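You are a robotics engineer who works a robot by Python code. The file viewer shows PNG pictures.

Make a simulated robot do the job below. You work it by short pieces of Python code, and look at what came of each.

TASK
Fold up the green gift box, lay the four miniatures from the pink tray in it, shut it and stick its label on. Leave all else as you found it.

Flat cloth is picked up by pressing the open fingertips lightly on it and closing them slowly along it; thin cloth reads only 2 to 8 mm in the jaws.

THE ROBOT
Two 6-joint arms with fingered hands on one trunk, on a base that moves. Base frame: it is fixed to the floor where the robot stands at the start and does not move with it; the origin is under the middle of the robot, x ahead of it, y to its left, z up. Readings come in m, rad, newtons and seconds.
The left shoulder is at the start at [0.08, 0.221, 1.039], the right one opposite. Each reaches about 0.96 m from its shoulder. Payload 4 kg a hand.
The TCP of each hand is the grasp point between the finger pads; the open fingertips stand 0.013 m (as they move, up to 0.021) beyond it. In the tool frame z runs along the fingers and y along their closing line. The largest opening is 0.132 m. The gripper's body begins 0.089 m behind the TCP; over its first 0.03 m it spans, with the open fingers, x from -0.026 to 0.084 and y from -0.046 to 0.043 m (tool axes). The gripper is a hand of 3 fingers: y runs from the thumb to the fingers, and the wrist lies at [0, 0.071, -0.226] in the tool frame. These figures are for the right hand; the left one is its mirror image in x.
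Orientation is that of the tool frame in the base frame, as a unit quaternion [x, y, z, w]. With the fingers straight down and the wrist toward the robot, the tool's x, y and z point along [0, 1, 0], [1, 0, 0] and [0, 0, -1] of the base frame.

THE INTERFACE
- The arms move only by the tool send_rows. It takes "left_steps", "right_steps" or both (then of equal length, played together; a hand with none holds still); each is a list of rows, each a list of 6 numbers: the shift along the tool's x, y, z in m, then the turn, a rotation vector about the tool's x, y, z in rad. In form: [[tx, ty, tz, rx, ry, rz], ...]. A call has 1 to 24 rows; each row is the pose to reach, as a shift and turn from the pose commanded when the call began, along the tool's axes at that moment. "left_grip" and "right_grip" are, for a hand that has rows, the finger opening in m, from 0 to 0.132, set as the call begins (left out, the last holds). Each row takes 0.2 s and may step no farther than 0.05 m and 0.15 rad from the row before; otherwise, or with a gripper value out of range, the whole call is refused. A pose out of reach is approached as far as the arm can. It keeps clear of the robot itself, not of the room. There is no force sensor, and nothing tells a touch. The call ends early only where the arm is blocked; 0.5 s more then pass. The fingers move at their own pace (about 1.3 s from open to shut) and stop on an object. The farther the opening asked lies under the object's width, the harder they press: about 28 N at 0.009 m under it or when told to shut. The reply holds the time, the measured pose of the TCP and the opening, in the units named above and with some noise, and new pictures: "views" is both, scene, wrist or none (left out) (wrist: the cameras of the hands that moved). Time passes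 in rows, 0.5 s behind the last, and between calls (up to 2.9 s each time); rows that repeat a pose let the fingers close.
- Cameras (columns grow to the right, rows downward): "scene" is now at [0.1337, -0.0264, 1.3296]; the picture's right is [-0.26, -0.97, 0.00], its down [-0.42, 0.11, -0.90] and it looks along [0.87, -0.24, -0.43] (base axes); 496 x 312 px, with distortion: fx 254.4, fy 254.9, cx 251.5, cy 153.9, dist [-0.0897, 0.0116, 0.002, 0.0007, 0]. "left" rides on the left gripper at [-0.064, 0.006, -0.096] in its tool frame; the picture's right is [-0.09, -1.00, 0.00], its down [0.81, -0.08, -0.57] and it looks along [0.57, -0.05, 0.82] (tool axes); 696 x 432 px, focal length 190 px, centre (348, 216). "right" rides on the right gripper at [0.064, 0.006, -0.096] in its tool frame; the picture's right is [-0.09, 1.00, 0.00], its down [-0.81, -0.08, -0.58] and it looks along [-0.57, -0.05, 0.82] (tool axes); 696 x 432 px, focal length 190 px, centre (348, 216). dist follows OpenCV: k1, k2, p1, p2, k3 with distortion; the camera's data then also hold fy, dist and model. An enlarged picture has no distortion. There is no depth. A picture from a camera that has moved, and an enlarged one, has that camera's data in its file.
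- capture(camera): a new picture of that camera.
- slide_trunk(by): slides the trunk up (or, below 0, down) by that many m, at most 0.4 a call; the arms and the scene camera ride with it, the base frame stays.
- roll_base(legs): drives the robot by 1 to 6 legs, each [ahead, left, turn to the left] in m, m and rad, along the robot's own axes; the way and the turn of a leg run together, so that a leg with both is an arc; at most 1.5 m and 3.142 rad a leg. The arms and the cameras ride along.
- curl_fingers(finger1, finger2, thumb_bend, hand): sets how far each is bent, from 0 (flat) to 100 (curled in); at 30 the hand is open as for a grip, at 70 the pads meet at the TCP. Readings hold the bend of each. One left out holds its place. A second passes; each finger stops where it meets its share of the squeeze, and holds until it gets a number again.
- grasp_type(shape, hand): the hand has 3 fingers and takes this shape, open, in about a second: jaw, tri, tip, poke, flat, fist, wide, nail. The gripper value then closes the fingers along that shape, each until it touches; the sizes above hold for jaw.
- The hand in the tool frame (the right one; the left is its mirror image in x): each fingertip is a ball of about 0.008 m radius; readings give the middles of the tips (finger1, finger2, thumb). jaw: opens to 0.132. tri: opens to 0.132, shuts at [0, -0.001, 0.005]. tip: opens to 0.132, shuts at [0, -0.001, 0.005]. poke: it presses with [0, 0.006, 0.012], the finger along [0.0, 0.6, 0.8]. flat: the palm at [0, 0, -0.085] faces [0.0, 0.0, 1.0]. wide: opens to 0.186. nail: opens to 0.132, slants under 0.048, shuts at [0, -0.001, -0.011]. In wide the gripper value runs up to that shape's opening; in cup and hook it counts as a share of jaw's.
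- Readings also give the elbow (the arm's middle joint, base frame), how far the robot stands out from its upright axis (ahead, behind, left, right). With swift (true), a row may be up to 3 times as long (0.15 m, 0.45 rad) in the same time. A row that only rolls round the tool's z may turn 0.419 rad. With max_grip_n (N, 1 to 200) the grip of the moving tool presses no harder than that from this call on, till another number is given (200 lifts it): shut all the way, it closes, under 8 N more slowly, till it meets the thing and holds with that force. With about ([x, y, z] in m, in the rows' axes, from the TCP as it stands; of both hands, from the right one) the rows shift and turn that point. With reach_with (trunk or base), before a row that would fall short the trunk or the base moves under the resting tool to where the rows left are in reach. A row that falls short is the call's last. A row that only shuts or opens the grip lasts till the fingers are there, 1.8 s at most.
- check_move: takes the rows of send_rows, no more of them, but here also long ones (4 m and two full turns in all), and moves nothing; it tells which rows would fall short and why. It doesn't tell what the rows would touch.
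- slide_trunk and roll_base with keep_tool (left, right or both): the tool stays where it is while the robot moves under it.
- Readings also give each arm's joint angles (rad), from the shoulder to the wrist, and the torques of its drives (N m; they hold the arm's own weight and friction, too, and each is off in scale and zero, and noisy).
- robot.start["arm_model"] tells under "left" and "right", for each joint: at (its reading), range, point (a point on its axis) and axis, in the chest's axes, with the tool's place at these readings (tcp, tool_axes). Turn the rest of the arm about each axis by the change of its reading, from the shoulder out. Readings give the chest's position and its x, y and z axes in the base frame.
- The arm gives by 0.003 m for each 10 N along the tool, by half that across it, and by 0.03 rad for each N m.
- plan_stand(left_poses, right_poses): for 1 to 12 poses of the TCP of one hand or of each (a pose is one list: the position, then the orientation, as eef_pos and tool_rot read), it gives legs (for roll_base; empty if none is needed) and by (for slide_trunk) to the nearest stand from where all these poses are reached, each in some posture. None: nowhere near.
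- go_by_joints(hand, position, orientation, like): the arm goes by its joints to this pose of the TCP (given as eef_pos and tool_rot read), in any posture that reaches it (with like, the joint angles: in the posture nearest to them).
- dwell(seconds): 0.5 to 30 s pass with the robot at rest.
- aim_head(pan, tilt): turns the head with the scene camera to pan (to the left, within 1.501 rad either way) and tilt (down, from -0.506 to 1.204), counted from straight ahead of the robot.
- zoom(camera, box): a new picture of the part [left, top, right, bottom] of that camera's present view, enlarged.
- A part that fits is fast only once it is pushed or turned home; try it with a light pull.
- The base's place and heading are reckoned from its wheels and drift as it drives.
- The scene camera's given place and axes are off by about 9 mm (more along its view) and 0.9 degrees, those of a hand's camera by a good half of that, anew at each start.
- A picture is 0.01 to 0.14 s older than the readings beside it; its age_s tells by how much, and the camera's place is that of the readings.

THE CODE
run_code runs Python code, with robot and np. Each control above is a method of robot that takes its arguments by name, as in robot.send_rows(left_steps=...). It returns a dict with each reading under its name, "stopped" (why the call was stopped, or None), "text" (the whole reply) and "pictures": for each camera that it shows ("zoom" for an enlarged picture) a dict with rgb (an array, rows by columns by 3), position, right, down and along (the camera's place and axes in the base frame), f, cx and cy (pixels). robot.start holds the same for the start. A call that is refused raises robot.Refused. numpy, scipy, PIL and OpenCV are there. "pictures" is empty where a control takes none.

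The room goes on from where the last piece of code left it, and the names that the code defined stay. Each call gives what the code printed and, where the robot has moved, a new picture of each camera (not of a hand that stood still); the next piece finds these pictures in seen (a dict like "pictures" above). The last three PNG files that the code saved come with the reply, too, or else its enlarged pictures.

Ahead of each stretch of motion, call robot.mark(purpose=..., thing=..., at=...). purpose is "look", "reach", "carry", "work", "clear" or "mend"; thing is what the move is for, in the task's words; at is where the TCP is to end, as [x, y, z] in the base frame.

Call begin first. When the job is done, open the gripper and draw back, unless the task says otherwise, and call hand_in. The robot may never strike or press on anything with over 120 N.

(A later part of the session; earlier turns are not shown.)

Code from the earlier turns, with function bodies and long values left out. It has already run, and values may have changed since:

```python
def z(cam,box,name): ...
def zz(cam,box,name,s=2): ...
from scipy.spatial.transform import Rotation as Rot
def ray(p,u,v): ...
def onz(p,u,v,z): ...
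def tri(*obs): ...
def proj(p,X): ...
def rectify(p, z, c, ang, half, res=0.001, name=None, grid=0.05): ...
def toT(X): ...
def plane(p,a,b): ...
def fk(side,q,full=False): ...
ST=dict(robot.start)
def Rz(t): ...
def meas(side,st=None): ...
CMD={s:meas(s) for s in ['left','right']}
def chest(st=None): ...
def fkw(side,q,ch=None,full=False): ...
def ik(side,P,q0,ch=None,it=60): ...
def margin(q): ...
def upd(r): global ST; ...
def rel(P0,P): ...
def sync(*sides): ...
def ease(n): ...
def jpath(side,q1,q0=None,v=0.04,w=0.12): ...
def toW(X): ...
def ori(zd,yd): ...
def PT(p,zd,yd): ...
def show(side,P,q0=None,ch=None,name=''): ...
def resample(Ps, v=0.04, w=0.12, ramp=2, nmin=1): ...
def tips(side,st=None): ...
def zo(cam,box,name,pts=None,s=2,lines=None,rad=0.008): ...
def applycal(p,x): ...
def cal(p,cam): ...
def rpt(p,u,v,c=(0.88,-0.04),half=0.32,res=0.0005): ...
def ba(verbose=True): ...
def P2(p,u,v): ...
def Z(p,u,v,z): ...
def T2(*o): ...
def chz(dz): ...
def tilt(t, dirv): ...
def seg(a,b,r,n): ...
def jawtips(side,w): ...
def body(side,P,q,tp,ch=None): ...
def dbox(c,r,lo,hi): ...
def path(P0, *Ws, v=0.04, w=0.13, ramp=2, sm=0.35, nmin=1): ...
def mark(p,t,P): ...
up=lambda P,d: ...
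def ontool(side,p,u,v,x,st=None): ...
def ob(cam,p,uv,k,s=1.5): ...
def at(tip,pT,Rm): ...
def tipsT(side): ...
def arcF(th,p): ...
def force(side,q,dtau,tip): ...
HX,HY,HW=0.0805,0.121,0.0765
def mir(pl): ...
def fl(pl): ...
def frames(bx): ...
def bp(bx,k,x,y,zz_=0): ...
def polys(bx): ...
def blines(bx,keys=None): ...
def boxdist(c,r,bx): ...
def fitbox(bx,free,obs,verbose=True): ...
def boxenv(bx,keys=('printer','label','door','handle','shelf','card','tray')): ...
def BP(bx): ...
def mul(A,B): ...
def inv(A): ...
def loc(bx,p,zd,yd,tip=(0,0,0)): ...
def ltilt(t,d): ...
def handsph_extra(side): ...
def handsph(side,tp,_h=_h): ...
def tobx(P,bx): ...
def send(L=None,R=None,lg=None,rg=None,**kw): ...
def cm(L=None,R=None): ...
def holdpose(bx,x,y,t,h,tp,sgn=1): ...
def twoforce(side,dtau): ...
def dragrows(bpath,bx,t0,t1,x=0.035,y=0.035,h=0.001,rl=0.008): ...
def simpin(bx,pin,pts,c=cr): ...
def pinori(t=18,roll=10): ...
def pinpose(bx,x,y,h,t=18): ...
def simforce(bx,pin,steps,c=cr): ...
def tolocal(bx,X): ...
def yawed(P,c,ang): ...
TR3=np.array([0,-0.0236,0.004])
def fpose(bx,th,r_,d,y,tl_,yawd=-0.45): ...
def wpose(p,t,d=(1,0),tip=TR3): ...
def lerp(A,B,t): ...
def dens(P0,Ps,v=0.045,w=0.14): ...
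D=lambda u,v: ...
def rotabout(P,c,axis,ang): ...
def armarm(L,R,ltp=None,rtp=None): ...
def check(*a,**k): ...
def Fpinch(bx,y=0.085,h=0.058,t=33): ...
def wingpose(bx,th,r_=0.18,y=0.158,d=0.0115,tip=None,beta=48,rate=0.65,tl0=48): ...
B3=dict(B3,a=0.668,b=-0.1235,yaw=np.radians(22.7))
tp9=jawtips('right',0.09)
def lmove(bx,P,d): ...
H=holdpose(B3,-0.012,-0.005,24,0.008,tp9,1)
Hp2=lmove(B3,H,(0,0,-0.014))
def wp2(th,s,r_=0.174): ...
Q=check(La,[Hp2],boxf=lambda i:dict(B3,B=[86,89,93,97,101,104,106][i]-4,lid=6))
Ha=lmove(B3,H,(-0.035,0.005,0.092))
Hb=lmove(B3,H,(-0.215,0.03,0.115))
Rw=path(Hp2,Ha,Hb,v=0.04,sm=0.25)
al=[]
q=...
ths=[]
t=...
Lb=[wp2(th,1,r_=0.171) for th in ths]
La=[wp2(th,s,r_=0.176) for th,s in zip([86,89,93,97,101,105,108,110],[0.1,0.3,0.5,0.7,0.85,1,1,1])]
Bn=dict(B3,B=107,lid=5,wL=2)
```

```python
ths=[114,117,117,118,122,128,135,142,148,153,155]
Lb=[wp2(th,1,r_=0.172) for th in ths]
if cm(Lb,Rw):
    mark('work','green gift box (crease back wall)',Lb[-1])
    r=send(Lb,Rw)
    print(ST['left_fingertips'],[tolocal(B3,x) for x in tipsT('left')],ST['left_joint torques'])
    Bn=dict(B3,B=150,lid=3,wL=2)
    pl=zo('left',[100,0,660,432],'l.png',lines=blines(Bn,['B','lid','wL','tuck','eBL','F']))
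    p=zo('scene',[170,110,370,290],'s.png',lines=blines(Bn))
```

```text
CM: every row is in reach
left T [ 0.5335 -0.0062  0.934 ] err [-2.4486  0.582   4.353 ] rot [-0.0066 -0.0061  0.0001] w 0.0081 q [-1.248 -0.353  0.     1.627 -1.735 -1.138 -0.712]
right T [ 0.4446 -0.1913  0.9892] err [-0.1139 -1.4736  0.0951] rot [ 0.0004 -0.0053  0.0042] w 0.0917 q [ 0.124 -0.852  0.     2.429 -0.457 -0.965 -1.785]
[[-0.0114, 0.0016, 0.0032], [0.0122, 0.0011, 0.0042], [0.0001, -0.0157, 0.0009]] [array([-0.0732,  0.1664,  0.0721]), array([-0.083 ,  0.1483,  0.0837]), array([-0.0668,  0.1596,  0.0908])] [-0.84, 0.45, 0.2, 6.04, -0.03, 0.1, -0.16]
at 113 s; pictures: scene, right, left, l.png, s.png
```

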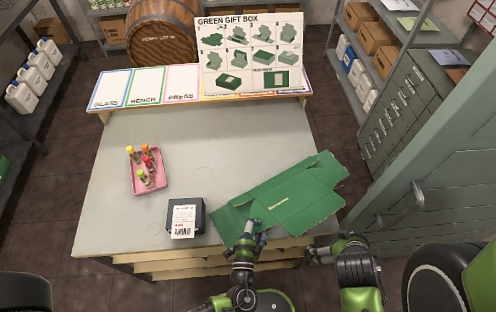

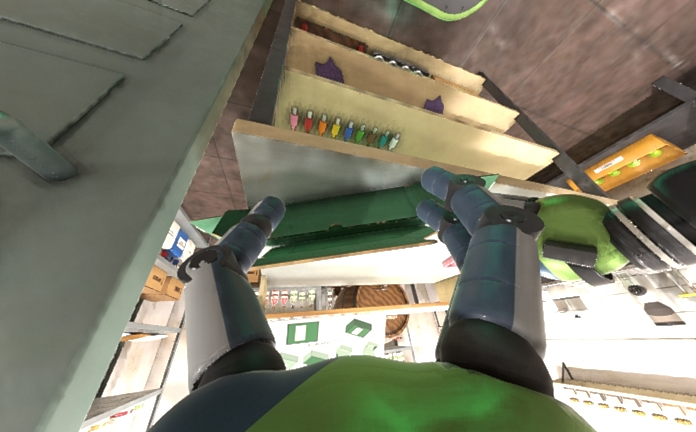

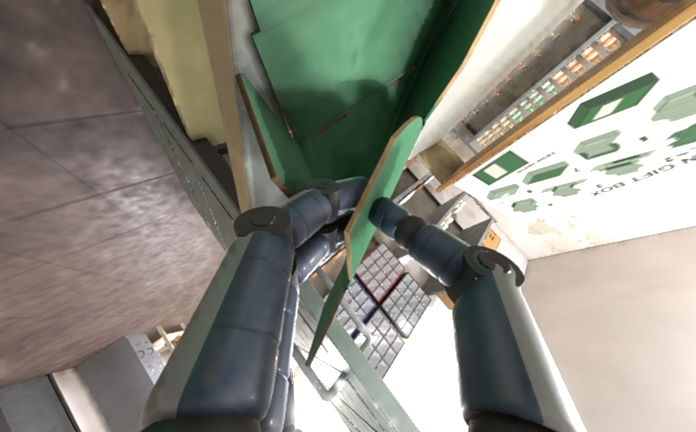

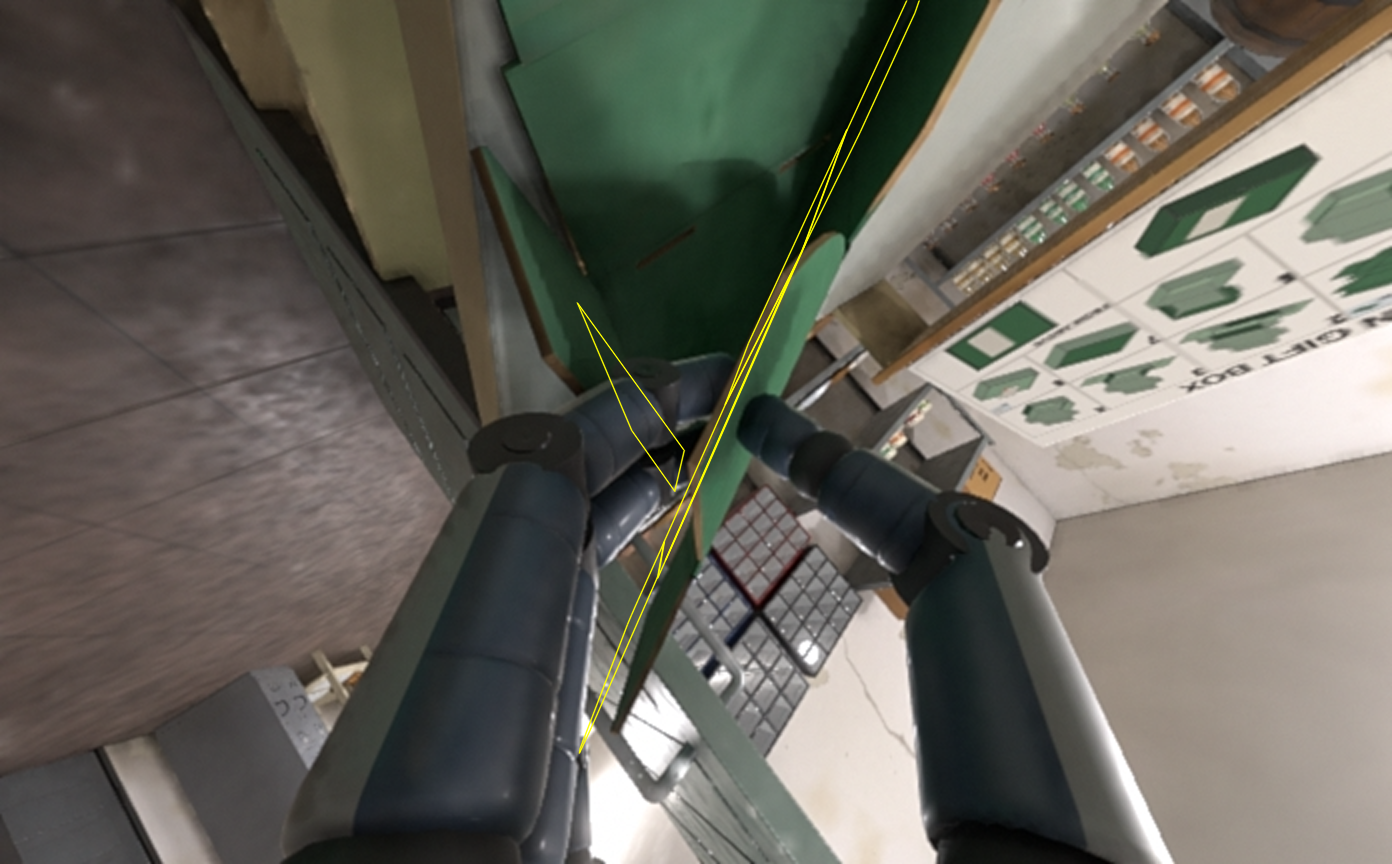

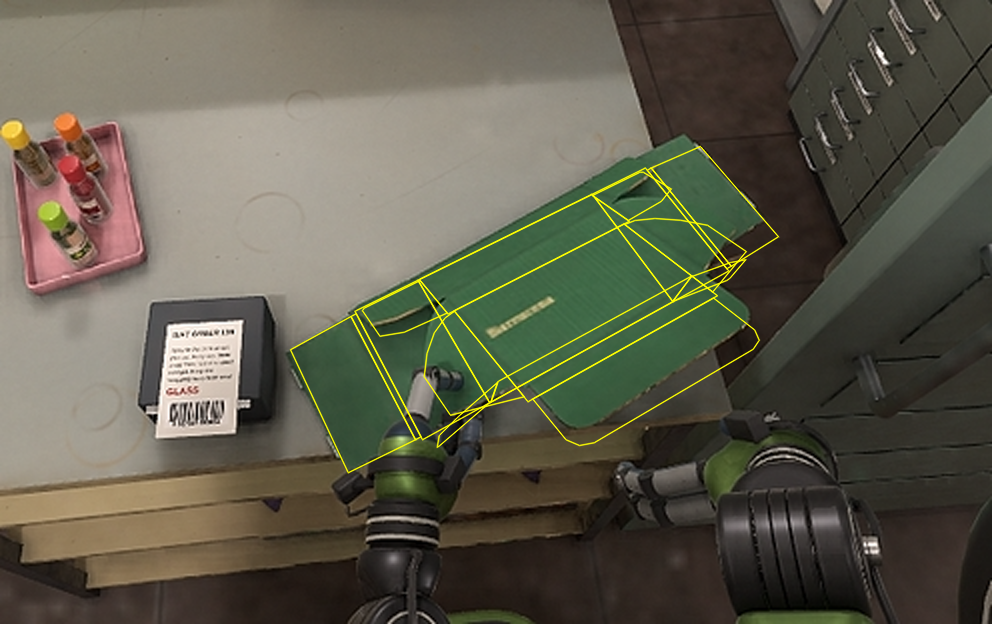

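```python
pl=zo('left',[100,0,660,432],'l.png')
ps=zo('scene',[200,140,360,270],'s.png')
```

```text
at 113 s; pictures: l.png, s.png
```

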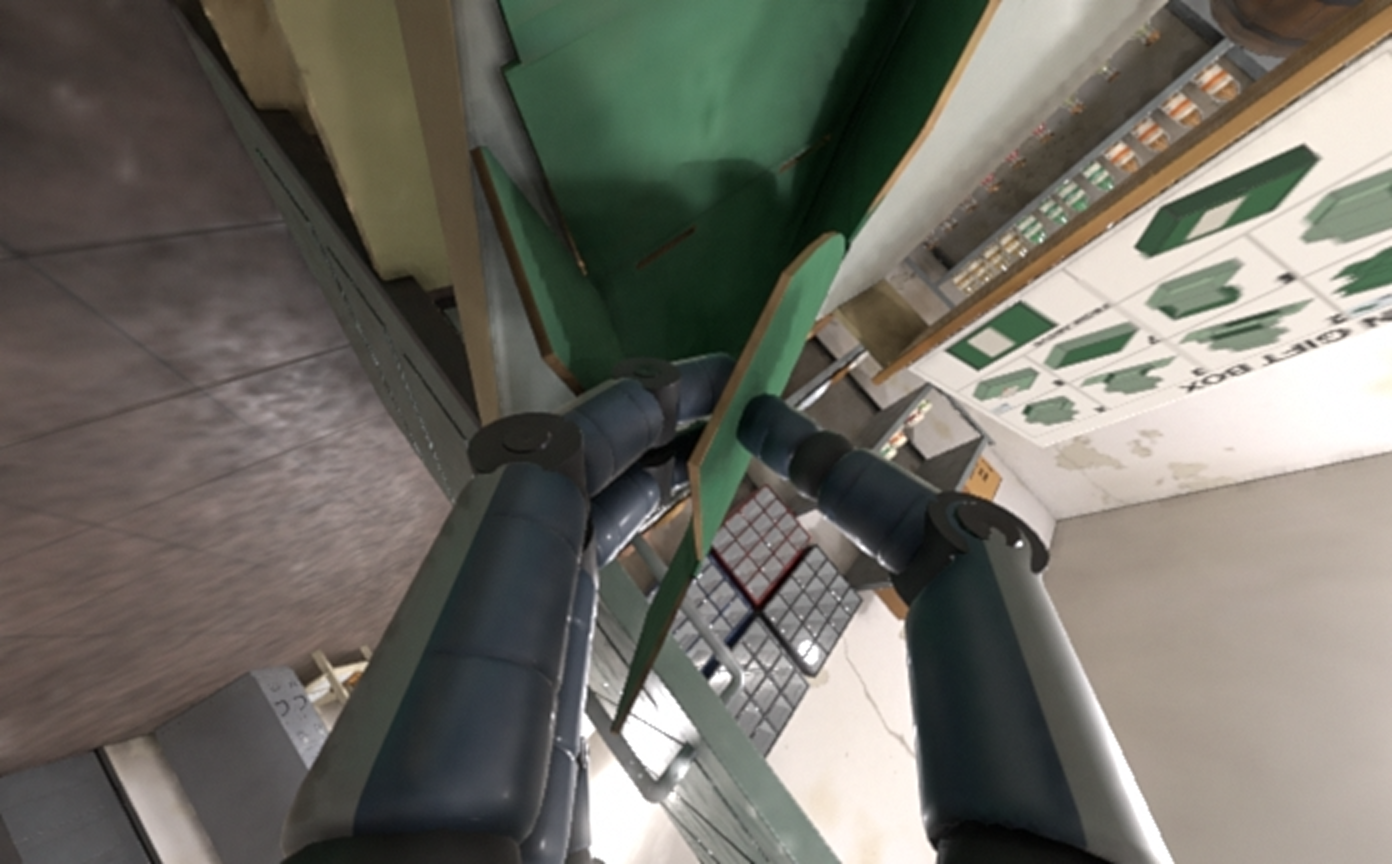

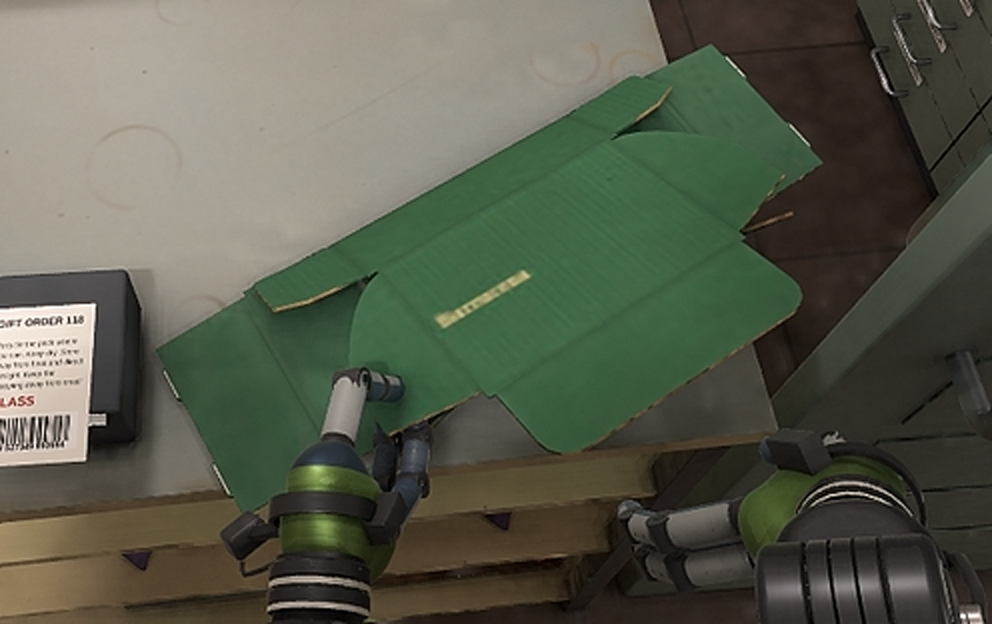

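```python
Bn=dict(B3,B=146,lid=3,wL=12,eBL=-5)
Bn=fitbox(Bn,['a','b','yaw','B','lid','wL'],[(ps,(156,351),'Li',(0.0735,0.283)),(ps,(711,44),'Ri',(0.0735,-0.283)),(ps,(821,162),'Ri',(-0.0735,-0.283)),(ps,(741,237),'lid',(0.31,-0.112)),(ps,(487,395),'lid',(0.31,0.112)),(ps,(377,272),'lid',(0.157,0.112)),(ps,(611,139),'lid',(0.157,-0.112)),(pl,(785,273),'wL',(0.219,0.179)),(pl,(696,463),'wL',(0.278,0.179)),(pl,(697,562),'lid',(0.31,0.112)),(pl,(845,238),'lid',(0.157,0.112)),(pl,(504,69),'L',(-0.0805,0.2015))])
p=zo('scene',[262,185,292,215],'s.png')
pl2=zo('left',[100,0,660,432],'l.png',lines=blines(Bn))
```

```text
{'a': 0.6784, 'b': -0.1151, 'yaw': 0.4422, 'z': 0.8534, 'F': 87.0349, 'eFL': -11.3091, 'eFR': -6.9098, 'B': 140.5186, 'lid': 13.8533, 'wL': 15.1415, 'eBL': -5} res mm [-1.9 -2.5 -1.8 -0.6 -0.1  1.  -0.7 -0.1 -1.2 -0.7 -1.3 -0.9 -4.   2.   1.8 -4.9  0.2 -2.3 -0.4  2.6 -4.1  9.2 -1.2  2.7]
at 113 s; pictures: s.png, l.png
```

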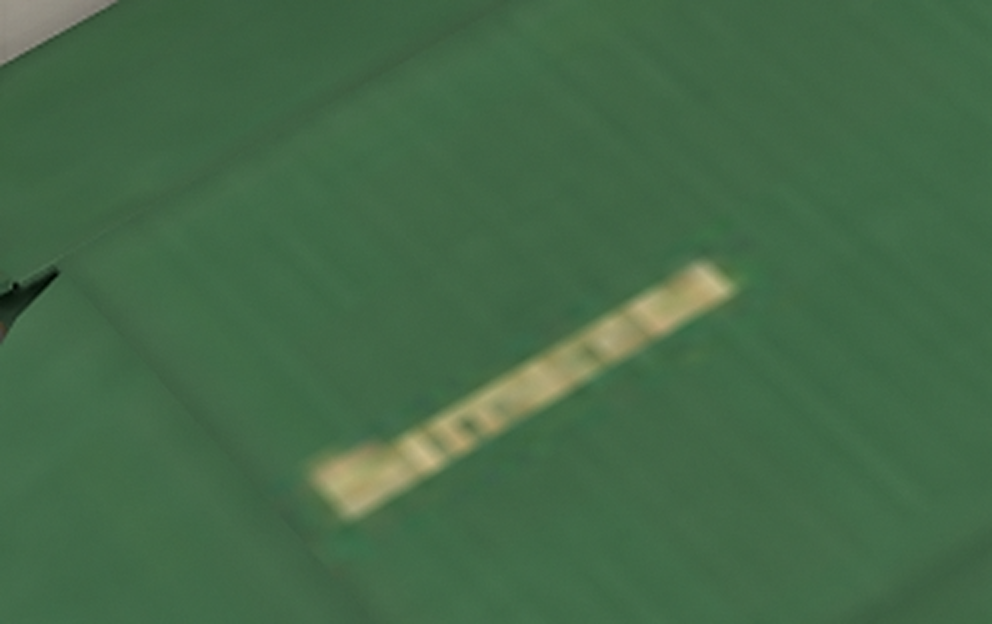

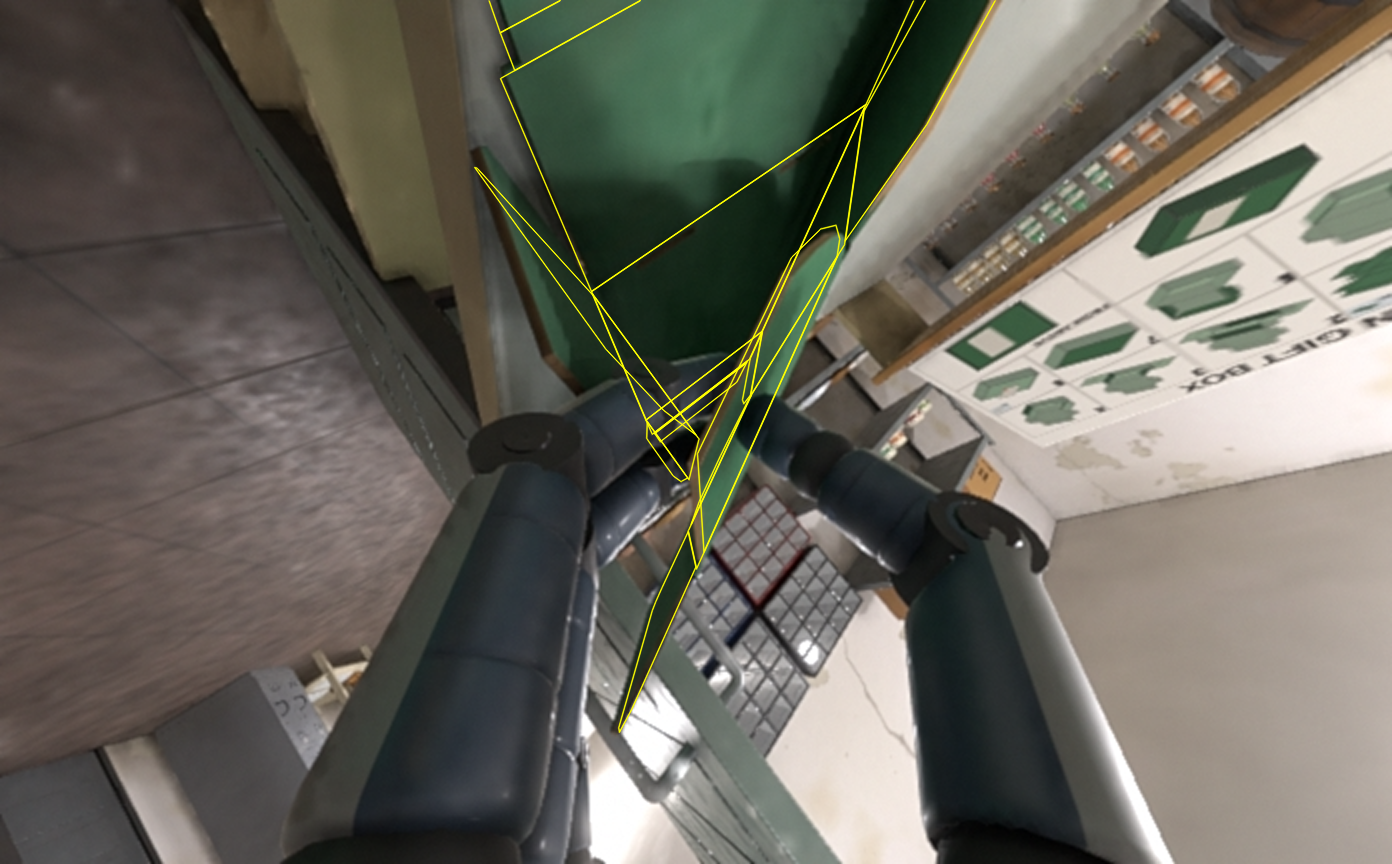

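```python
obs=[(ps,(156,351),'Li',(0.0735,0.283)),(ps,(711,44),'Ri',(0.0735,-0.283)),(ps,(821,162),'Ri',(-0.0735,-0.283)),(ps,(741,237),'lid',(0.31,-0.112)),(ps,(487,395),'lid',(0.31,0.112)),(ps,(377,272),'lid',(0.157,0.112)),(ps,(611,139),'lid',(0.157,-0.112)),(pl,(785,273),'wL',(0.219,0.179)),(pl,(696,463),'wL',(0.278,0.179)),(pl,(697,562),'lid',(0.31,0.112)),(pl,(504,69),'L',(-0.0805,0.2015)),(ps,(244,293),'L',(0.0805,0.2015)),(pl,(618,730),'tuck',(0.38,0.098))]
Bn2=fitbox(dict(Bn,roll=0,pitch=0,tuck=0),['a','b','yaw','B','lid','wL','roll','pitch','z'],obs)
Bn3=fitbox(dict(Bn,roll=0,pitch=0,tuck=0),['a','b','yaw','B','lid','wL'],obs)
pr=zo('right',[170,150,520,300],'r.png',lines=blines(Bn2))
pl2=zo('left',[200,0,520,260],'l.png')
```

```text
{'a': 0.6788, 'b': -0.1167, 'yaw': 0.4437, 'z': 0.8519, 'F': 87.0349, 'eFL': -11.3091, 'eFR': -6.9098, 'B': 140.1405, 'lid': 13.2305, 'wL': 14.0957, 'eBL': -5, 'roll': -0.0018, 'pitch': -0.013, 'tuck': 0} res mm [-0.1 -2.2 -0.7 -1.3  0.5  1.1  0.7 -0.7  0.4 -1.   0.4 -0.5 -2.7  2.   1.3 -3.7  0.3 -1.7 -1.2  2.4 -3.3  3.2 -0.5 -1.9 -0.2  0.3]
{'a': 0.6783, 'b': -0.1161, 'yaw': 0.4433, 'z': 0.8534, 'F': 87.0349, 'eFL': -11.3091, 'eFR': -6.9098, 'B': 140.5115, 'lid': 13.8555, 'wL': 14.7191, 'eBL': -5, 'roll': 0, 'pitch': 0, 'tuck': 0} res mm [-0.8 -2.2 -1.  -0.7  0.9  0.8  0.5 -0.2  0.1 -0.6 -0.2 -0.7 -3.1  2.   1.4 -3.6  0.  -1.5 -1.1  3.  -1.6  4.8 -1.1 -1.7 -0.5  1.2]
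at 113 s; pictures: r.png, l.png
```

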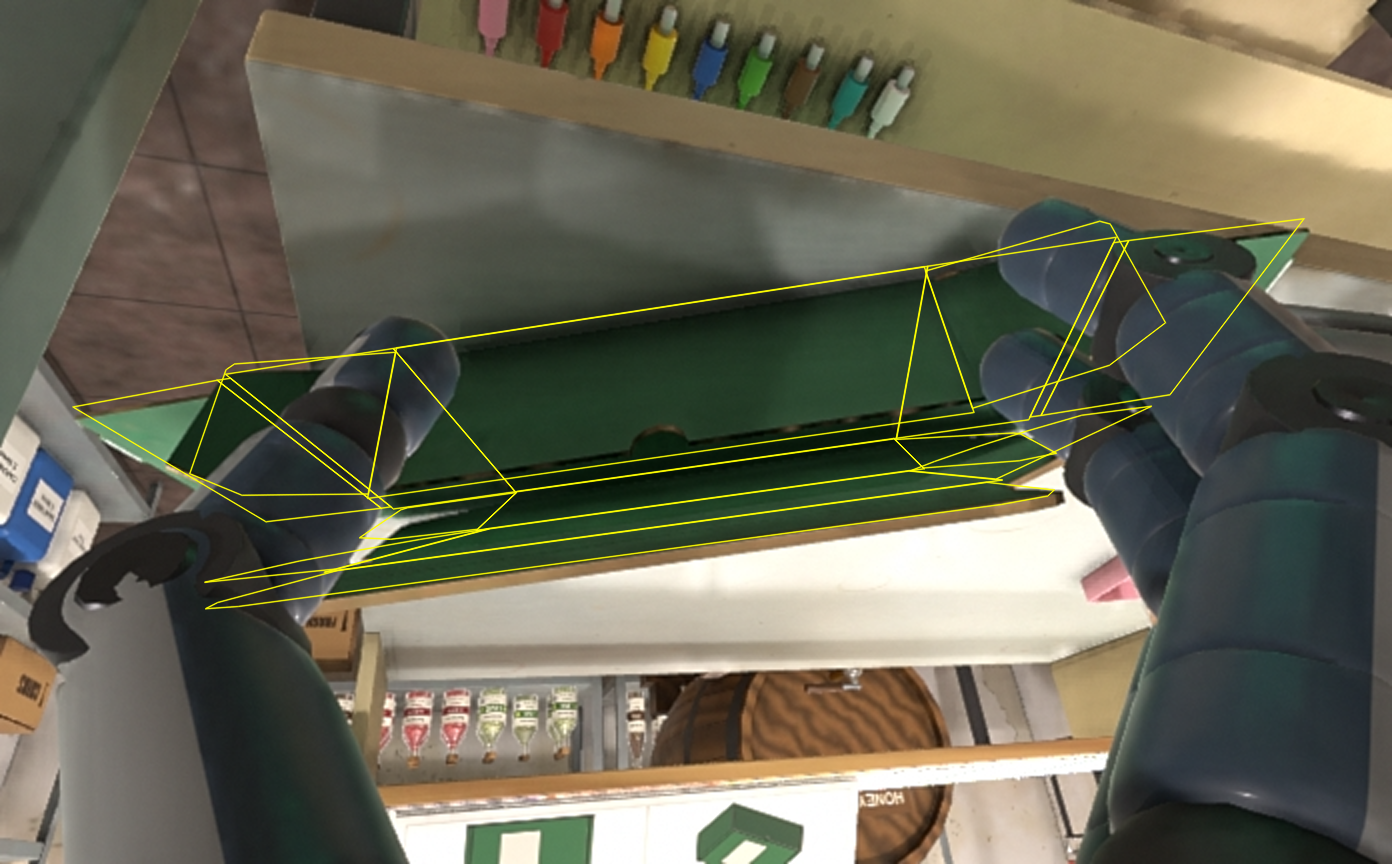

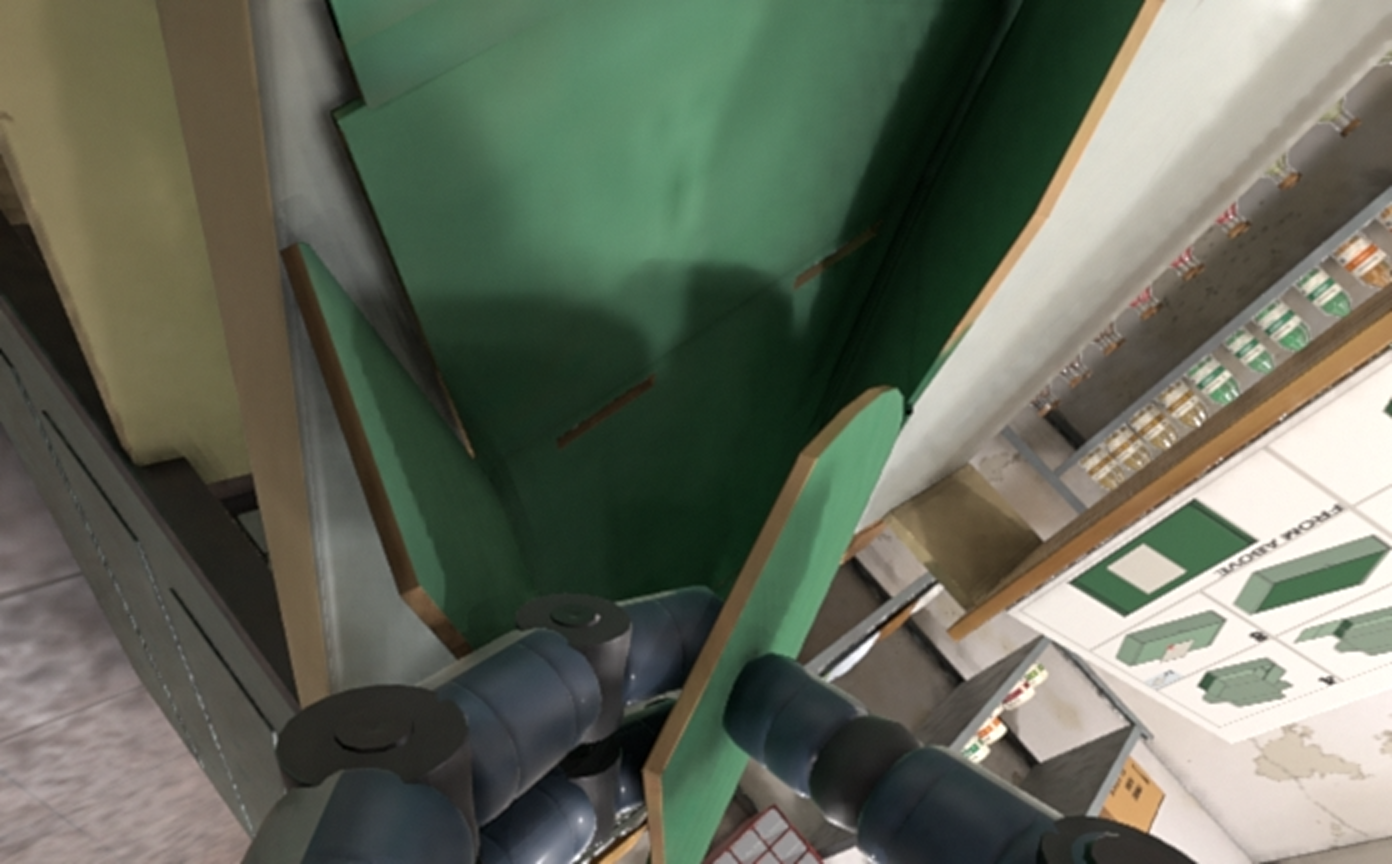

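```python
Bn=Bn3
Pp=holdpose(Bn,0.019,-0.005,24,0.046,tp9,1)
Pa=lmove(Bn,Pp,(0.008,0,0.035))
Pm=lmove(Bn,Pp,(-0.20,0.03,0.155))
R=path(CMD['right'],Pm,Pa,v=0.045,sm=0.25)[:-1]+[Pa,lerp(Pa,Pp,0.45),lerp(Pa,Pp,0.8),Pp]
Q=check(None,R,rtp=tp9,boxf=Bn)
Q=check(None,R[:-3],rtp=tp9,boxf=Bn)
print([tolocal(Bn,toT(P[0])).round(3) for P in R]);cm(None,R)
```

```text
right n 13 ikerr 0.0000 marg 0.01 step 0.15 qend [-0.18 -0.11  0.    1.75 -0.58 -1.16 -1.57] {'table': (0.04, 12)}
   box {'B': (-0.006, 12, 23), 'lid': (-0.01, 12, 6), 'tuck': (0.009, 12, 29)}
arm-arm 0.086 row 6
right n 10 ikerr 0.0000 marg 0.01 step 0.15 qend [-0.19 -0.09  0.    1.83 -0.56 -1.25 -1.62] {}
   box {'lid': (0.017, 9, 7), 'tuck': (0.017, 1, 15)}
arm-arm 0.086 row 6
[array([-0.235,  0.032,  0.147]), array([-0.219,  0.03 ,  0.169]), array([-0.193,  0.026,  0.2  ]), array([-0.154,  0.02 ,  0.194]), array([-0.118,  0.015,  0.175]), array([-0.083,  0.01 ,  0.155]), array([-0.048,  0.005,  0.134]), array([-0.013,  0.   ,  0.114]), array([ 0.011, -0.003,  0.1  ]), array([ 0.022, -0.005,  0.094]), array([ 0.019, -0.005,  0.078]), array([ 0.016, -0.005,  0.066]), array([ 0.014, -0.005,  0.059])]
CM: every row is in reach
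at 113 s; pictures: scene
```

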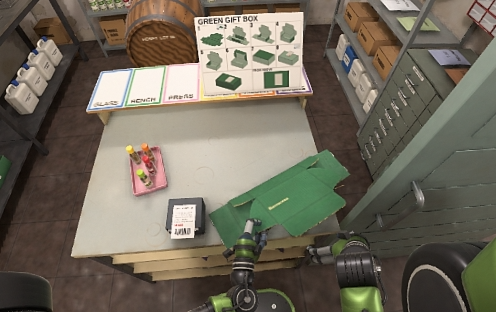

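```python
Pp=holdpose(Bn,0.020,-0.005,11,0.046,tp9,1)
Pa=lmove(Bn,Pp,(0.008,0,0.035))
Pm=lmove(Bn,holdpose(Bn,0.019,-0.005,24,0.046,tp9,1),(-0.195,0.025,0.152))
R=path(CMD['right'],Pm,Pa,v=0.045,sm=0.25)[:-1]+[Pa,lerp(Pa,Pp,0.45),lerp(Pa,Pp,0.8),Pp]
Bf=dict(Bn,B=154,lid=-10)
Q=check(None,R,rtp=tp9,boxf=lambda i:Bn if i<len(R)-2 else Bf)
if cm(None,R):
    mark('work','green gift box (crease back wall)',Pp)
    r=send(R=R)
    print([tolocal(Bn,x) for x in tipsT('right')],ST['right_joint torques'])
    pl=zo('left',[100,0,660,432],'l.png',lines=blines(Bf))
    p=zo('scene',[200,140,360,270],'s.png',lines=blines(Bf))
```

```text
right n 13 ikerr 0.0000 marg 0.03 step 0.16 qend [-0.23  0.02  0.    1.65 -0.62 -1.38 -1.69] {'table': (0.04, 12)}
   box {'B': (0.003, 12, 7), 'lid': (-0.002, 12, 7), 'tuck': (0.015, 1, 15)}
arm-arm 0.087 row 6
CM: every row is in reach
right T [ 0.6996 -0.1124  0.9177] err [3.153  0.4094 6.125 ] rot [ 0.0223  0.0021 -0.0011] w 0.09 q [-0.216  0.026  0.     1.679 -0.597 -1.395 -1.712]
[array([0.0092, 0.0483, 0.0611]), array([0.0337, 0.0478, 0.0641]), array([ 0.0217, -0.0591,  0.0577])] [-1.78, 2.04, 0.3, 2.3, -0.19, -0.68, -0.58]
at 118 s; pictures: scene, right, l.png, s.png
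```

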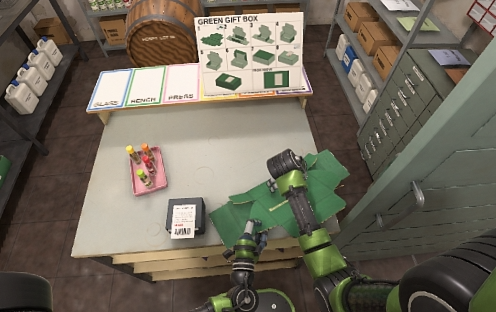

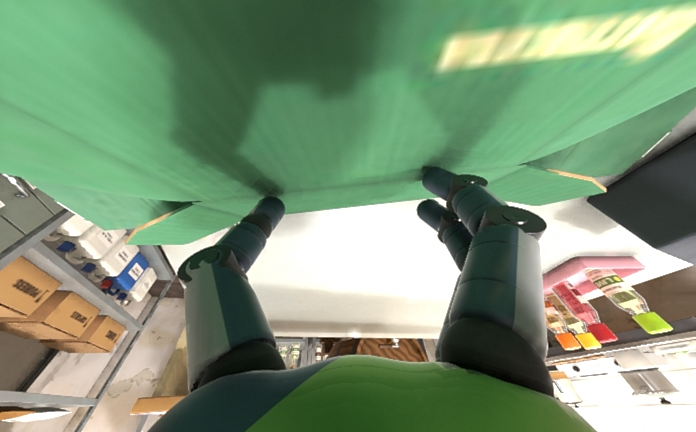

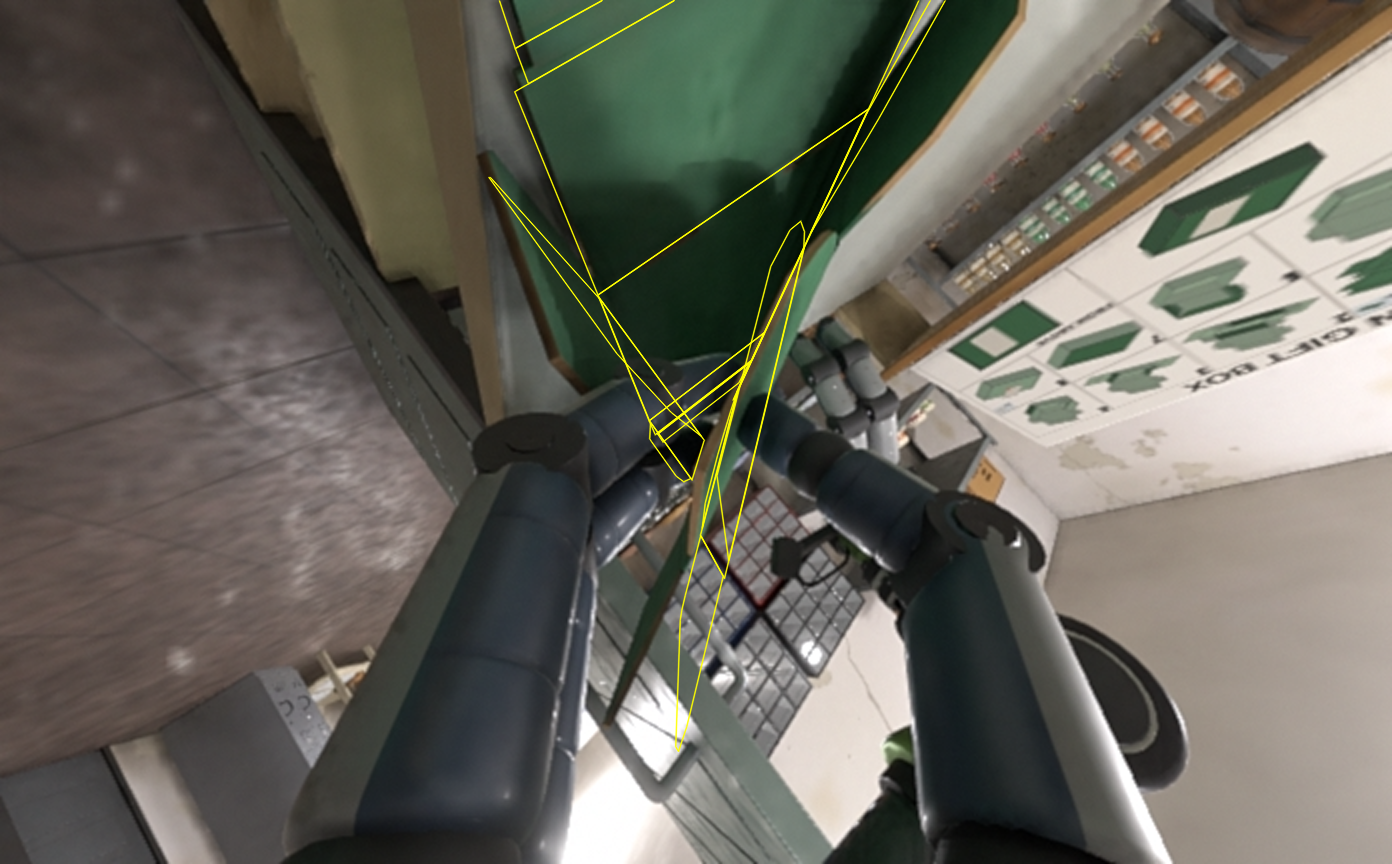

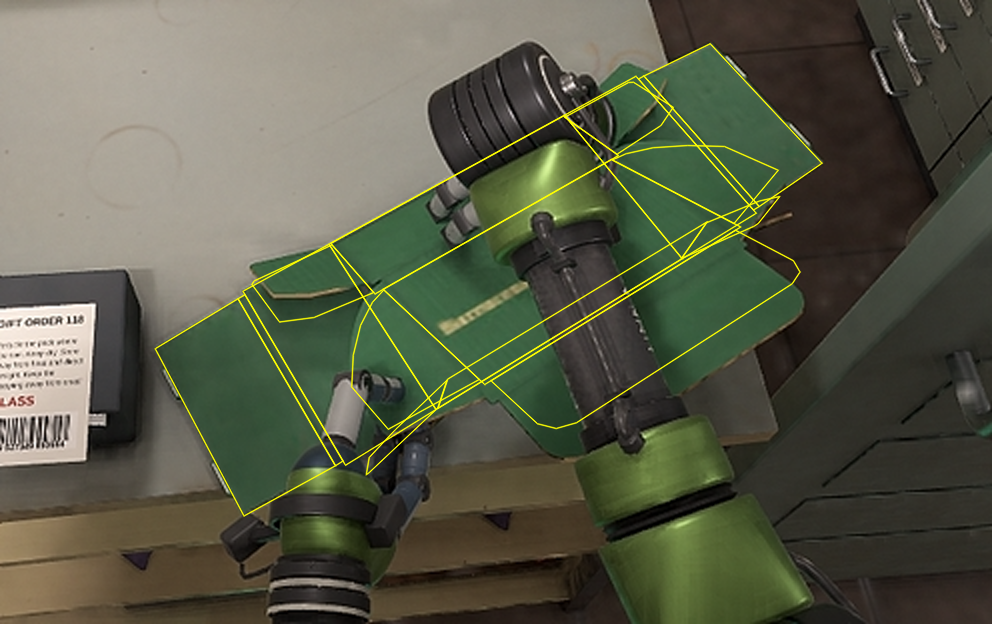

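```python
Pq=lmove(Bn,Pp,(-0.003,0,-0.007))
r=send(R=[lerp(Pp,Pq,0.5),Pq])
print([tolocal(Bn,x) for x in tipsT('right')],ST['right_joint torques'],ST['left_joint torques'],ST['left_fingertips'])
Bf=dict(Bn,B=149,lid=2,eBL=-25,eBR=-25)
pl=zo('left',[100,0,660,432],'l.png',lines=blines(Bf))
p=zo('scene',[200,140,360,270],'s.png',lines=blines(Bf))
```

```text
right T [ 0.696  -0.1128  0.914 ] err [2.2298 1.3505 9.425 ] rot [ 0.0286  0.0007 -0.0026] w 0.0908 q [-0.213  0.021  0.     1.672 -0.592 -1.384 -1.703]
[array([0.0079, 0.0498, 0.0571]), array([0.0303, 0.049 , 0.0608]), array([ 0.0182, -0.0579,  0.0537])] [0.04, -1.02, -0.13, -0.53, -0.19, -1.46, -1.26] [1.75, 1.63, 0.16, 6.48, -0.39, -1.12, -0.22] [[-0.0116, -0.0003, 0.0034], [0.0116, 0.0023, 0.0046], [-0.0003, -0.0141, 0.0026]]
at 120 s; pictures: scene, right, l.png, s.png
```

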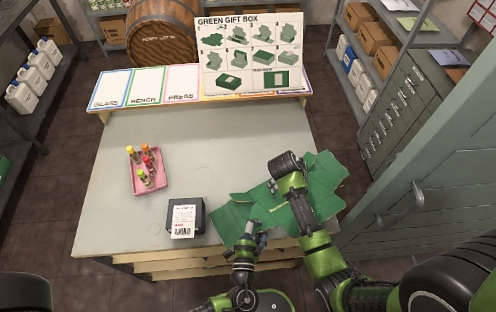

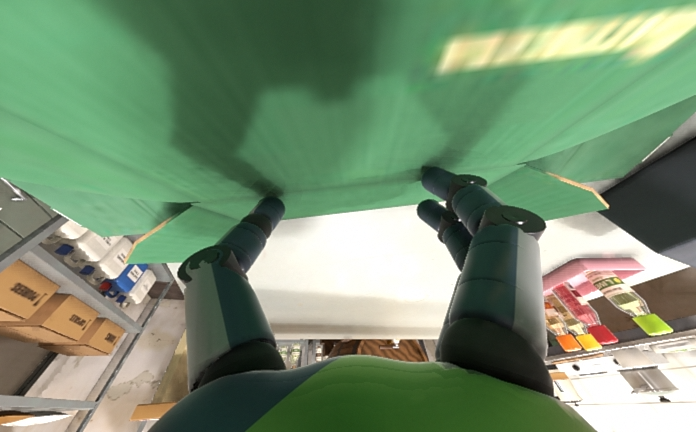

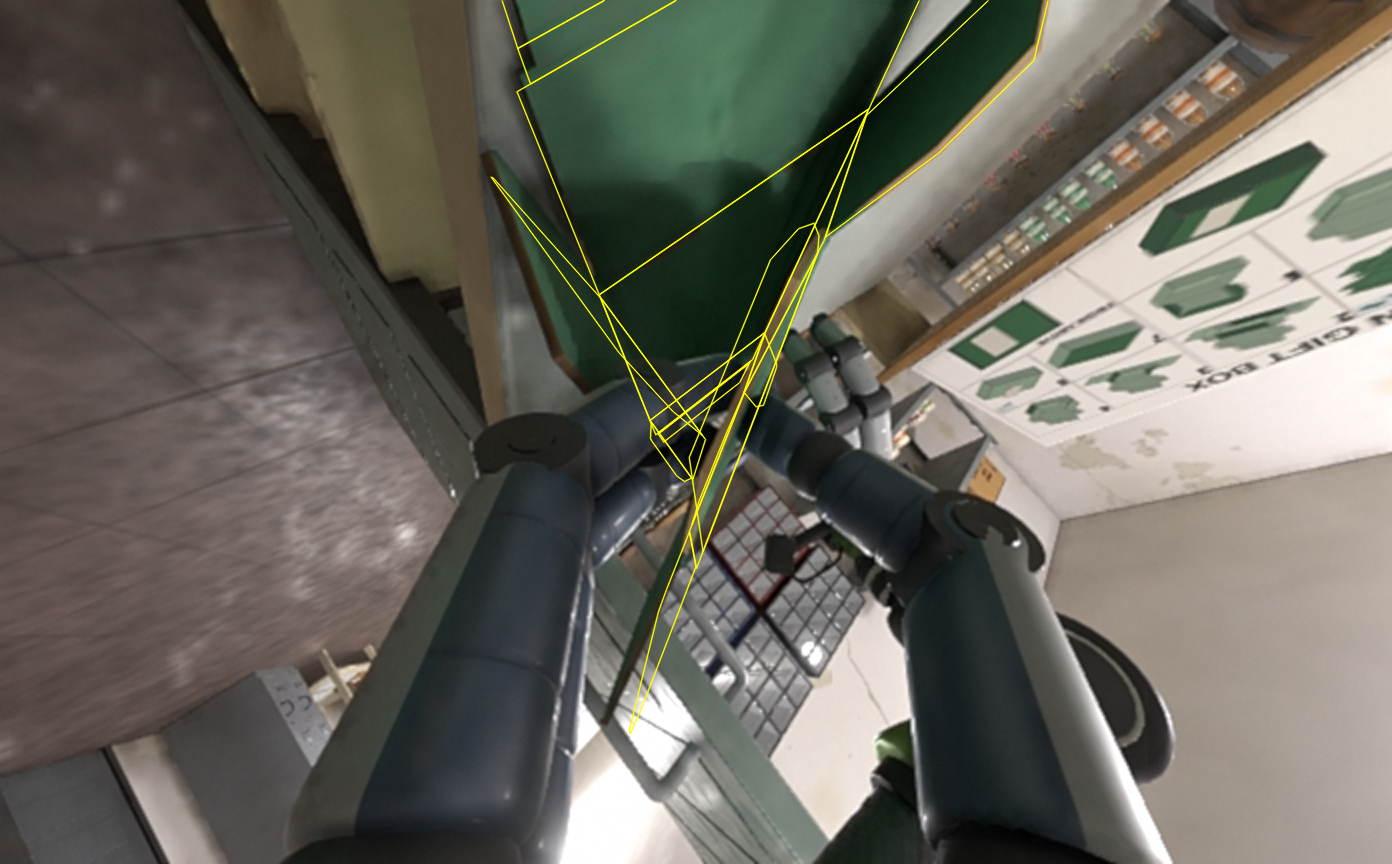

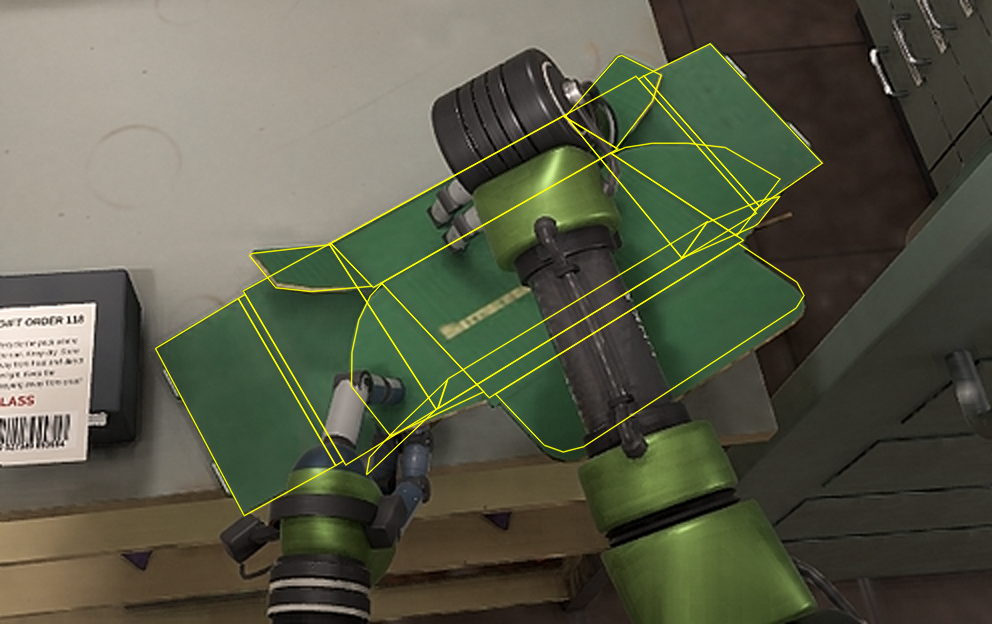

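```python
Pl=mul(inv(BP(Bn)),CMD['left']);pc=Pl[0]+Pl[1]@[0,0,0.004]
print(pc,np.hypot(pc[0]-HX,pc[2]),np.degrees(np.arctan2(pc[2],pc[0]-HX)))
# return path: the old path, carried over to the shifted blank
def wret(th):
    P=wingpose(Bn,th,r_=0.1775,y=pc[1],d=0.0015,tip=(0,0,0.004));return P
P155=wret(155);off=toT(CMD['left'][0]-P155[0]);dR=Rot.from_matrix(CMD['left'][1]@P155[1].T).as_rotvec();print(off,dR)
def wr(th):
    P=wret(th);s=np.clip((th-90)/65,0,1);return (P[0]+toW(off)*s,Rot.from_rotvec(dR).as_matrix()@P[1])
tp7=jawtips('right',0.07)
H2=holdpose(Bn,-0.008,-0.042,24,0.008,tp7,1)
H2a=lmove(Bn,H2,(-0.035,0.005,0.095))
Hb2=lmove(Bn,H,(-0.205,0.03,0.135))
Ro=path(CMD['right'],Pa,Pm,Hb2,v=0.045,sm=0.25)
q=ST['right_joint angles'];al=[]
Ri=path(Hb2,H2a,lmove(Bn,H2,(0,0,0.012)),v=0.04,sm=0.3)
def okth(P,q,tp,lo=86,hi=156):
    c,r_=body('right',P,q,tp);o=[]
    for th in range(lo,hi,3):
        d=boxdist(c,r_,dict(Bn,B=th-5,lid=6))
        o.append(min(d[k].min() for k in ('lid','tuck','wL','wR','B'))>0.012)
    return ''.join('.' if x else 'x' for x in o)
for P in Ro+Ri:
    q,e=ik('right',P,q);print(tolocal(Bn,toT(P[0])).round(3),okth(P,q,tp9),round(margin(q),2),q[:2].round(2))
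print(len(Ro),len(Ri))
```

```text
[-0.0798  0.1571  0.074 ] 0.1765353283427417 155.1993952015616
[ 0.0001  0.0001 -0.0023] [-0.      0.     -0.0471]
[ 0.019 -0.005  0.065] ...xxxxxxxxxxxxxxxxxxxxx 0.61 [-0.23  0.03]
[ 0.019 -0.004  0.092] ...xxxxxxxxxxxxxxxxxx... 0.55 [-0.23  0.03]
[-0.016  0.     0.117] ......xxxxxxxxxxxxxx.... 0.53 [-0.21 -0.08]
[-0.053  0.005  0.138] ........xxxxxxxxxxxxx... 0.47 [-0.19 -0.19]
[-0.091  0.009  0.159] .............xxxxxxxx... 0.32 [-0.16 -0.3 ]
[-0.128  0.014  0.181] ...............xxxxxx... 0.18 [-0.11 -0.42]
[-0.167  0.018  0.199] .................xxxx... 0.06 [-0.04 -0.56]
[-0.204  0.021  0.187] ........................ 0.04 [ 0.05 -0.7 ]
[-0.224  0.023  0.166] ........................ 0.07 [ 0.1  -0.77]
[-0.234  0.023  0.156] ........................ 0.09 [ 0.14 -0.8 ]
[-0.223  0.02   0.153] ......................x. 0.11 [ 0.12 -0.76]
[-0.201  0.013  0.149] .....................xxx 0.15 [ 0.08 -0.69]
[-0.168  0.002  0.142] ...................xxxxx 0.22 [ 0.05 -0.58]
[-0.135 -0.009  0.135] .................xxxxxxx 0.3 [ 0.02 -0.48]
[-0.102 -0.02   0.128] ...............xxxxxxxxx 0.38 [ 0.01 -0.38]
[-0.069 -0.03   0.118] ...........xxxxxxxxxxxx. 0.48 [-0.01 -0.29]
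[-0.041 -0.038  0.099] ..........xxxxxxxxxxxxxx 0.6 [-0.02 -0.21]
[-0.027 -0.04   0.066] ..........xxxxxxxxxxxxxx 0.72 [-0.03 -0.18]
[-0.018 -0.042  0.045] ..........xxxxxxxxxxxxxx 0.81 [-0.04 -0.15]
[-0.013 -0.042  0.034] ..........xxxxxxxxxxxxxx 0.85 [-0.04 -0.14]
10 10
at 120 s; pictures: none, as the robot has not moved
```

```python
Hb2=lmove(Bn,H,(0,0,0));Hb2=(mul(BP(Bn),(np.array([-0.218,0.022,0.168]),np.eye(3)))[0],Pm[1])
Ro=path(CMD['right'],Pa,Pm,Hb2,v=0.045,sm=0.25)
Ri=path(Hb2,H2a,lmove(Bn,H2,(0,0,0.012)),v=0.036,sm=0.3)+[lmove(Bn,H2,(0,0,0.0)),lmove(Bn,H2,(0,0,-0.012))]
R=Ro+Ri;n0=len(Ro)-2
ths=[155]*n0+[153,148,141,134,127,120,113,106,100,95,92,90]
L=[CMD['left']]*n0+[wr(t) for t in ths[n0:]]
Q=check(L,R,rtp=tp9,ltp=jawtips('left',0.003),boxf=lambda i:dict(Bn,B=ths[min(i,len(ths)-1)]-8,lid=8))
print(len(R),len(L))
if cm(L,R):
    mark('work','green gift box (stand back wall upright)',L[-1])
    r=send(L,R,rg=0.07)
    Bn=dict(Bn,B=88,lid=2,wL=3,eBL=-12,eBR=-12)
    print([tolocal(Bn,x) for x in tipsT('right')],ST['right_joint torques'],ST['left_joint torques'],ST['left_fingertips'])
    p=zo('scene',[190,100,370,260],'s.png',lines=blines(Bn))
```

```text
left n 20 ikerr 0.0000 marg 0.49 step 0.25 qend [-0.32 -0.13  0.    2.01 -0.05 -0.92 -2.13] {'table': (0.055, 0)}
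   box {'F': (0.019, 8, 15), 'eFL': (-0.008, 0, 15), 'wL': (-0.006, 18, 7)}
right n 22 ikerr 0.0000 marg 0.02 step 0.17 qend [-0.04 -0.13  0.    1.63 -0.54 -0.97 -1.62] {'table': (-0.009, 21)}
   box {'base': (-0.008, 21, 7), 'F': (0.009, 21, 29), 'B': (0.001, 0, 23), 'lid': (-0.004, 0, 7), 'tuck': (0.018, 8, 23), 'R': (0.016, 21, 23)}
arm-arm 0.090 row 3
22 20
CM: every row is in reach
left T [0.6823 0.065  1.0367] err [-1.4864  1.6315  2.8306] rot [-0.0091 -0.0067 -0.002 ] w 0.0049 q [-0.321 -0.141  0.     2.025 -0.045 -0.913 -2.133]
right T [ 0.688  -0.1608  0.8702] err [ 3.397  -0.9426  6.9739] rot [-0.0119 -0.009  -0.0022] w 0.0686 q [-0.047 -0.14   0.     1.665 -0.553 -0.977 -1.616]
[array([-0.0191, -0.001 ,  0.0102]), array([ 0.0027, -0.0024,  0.0194]), array([-0.0092, -0.0875,  0.0112])] [0.49, 1.51, 0.33, 1.95, 0.17, -0.69, -0.44] [0.35, 6.22, 0.09, 7.92, 0.18, 0.83, -0.05] [[-0.0116, -0.0003, 0.0034], [0.0124, -0.0017, 0.0037], [0.0003, -0.0164, 0.0031]]
at 126 s; pictures: scene, right, left, s.png
```

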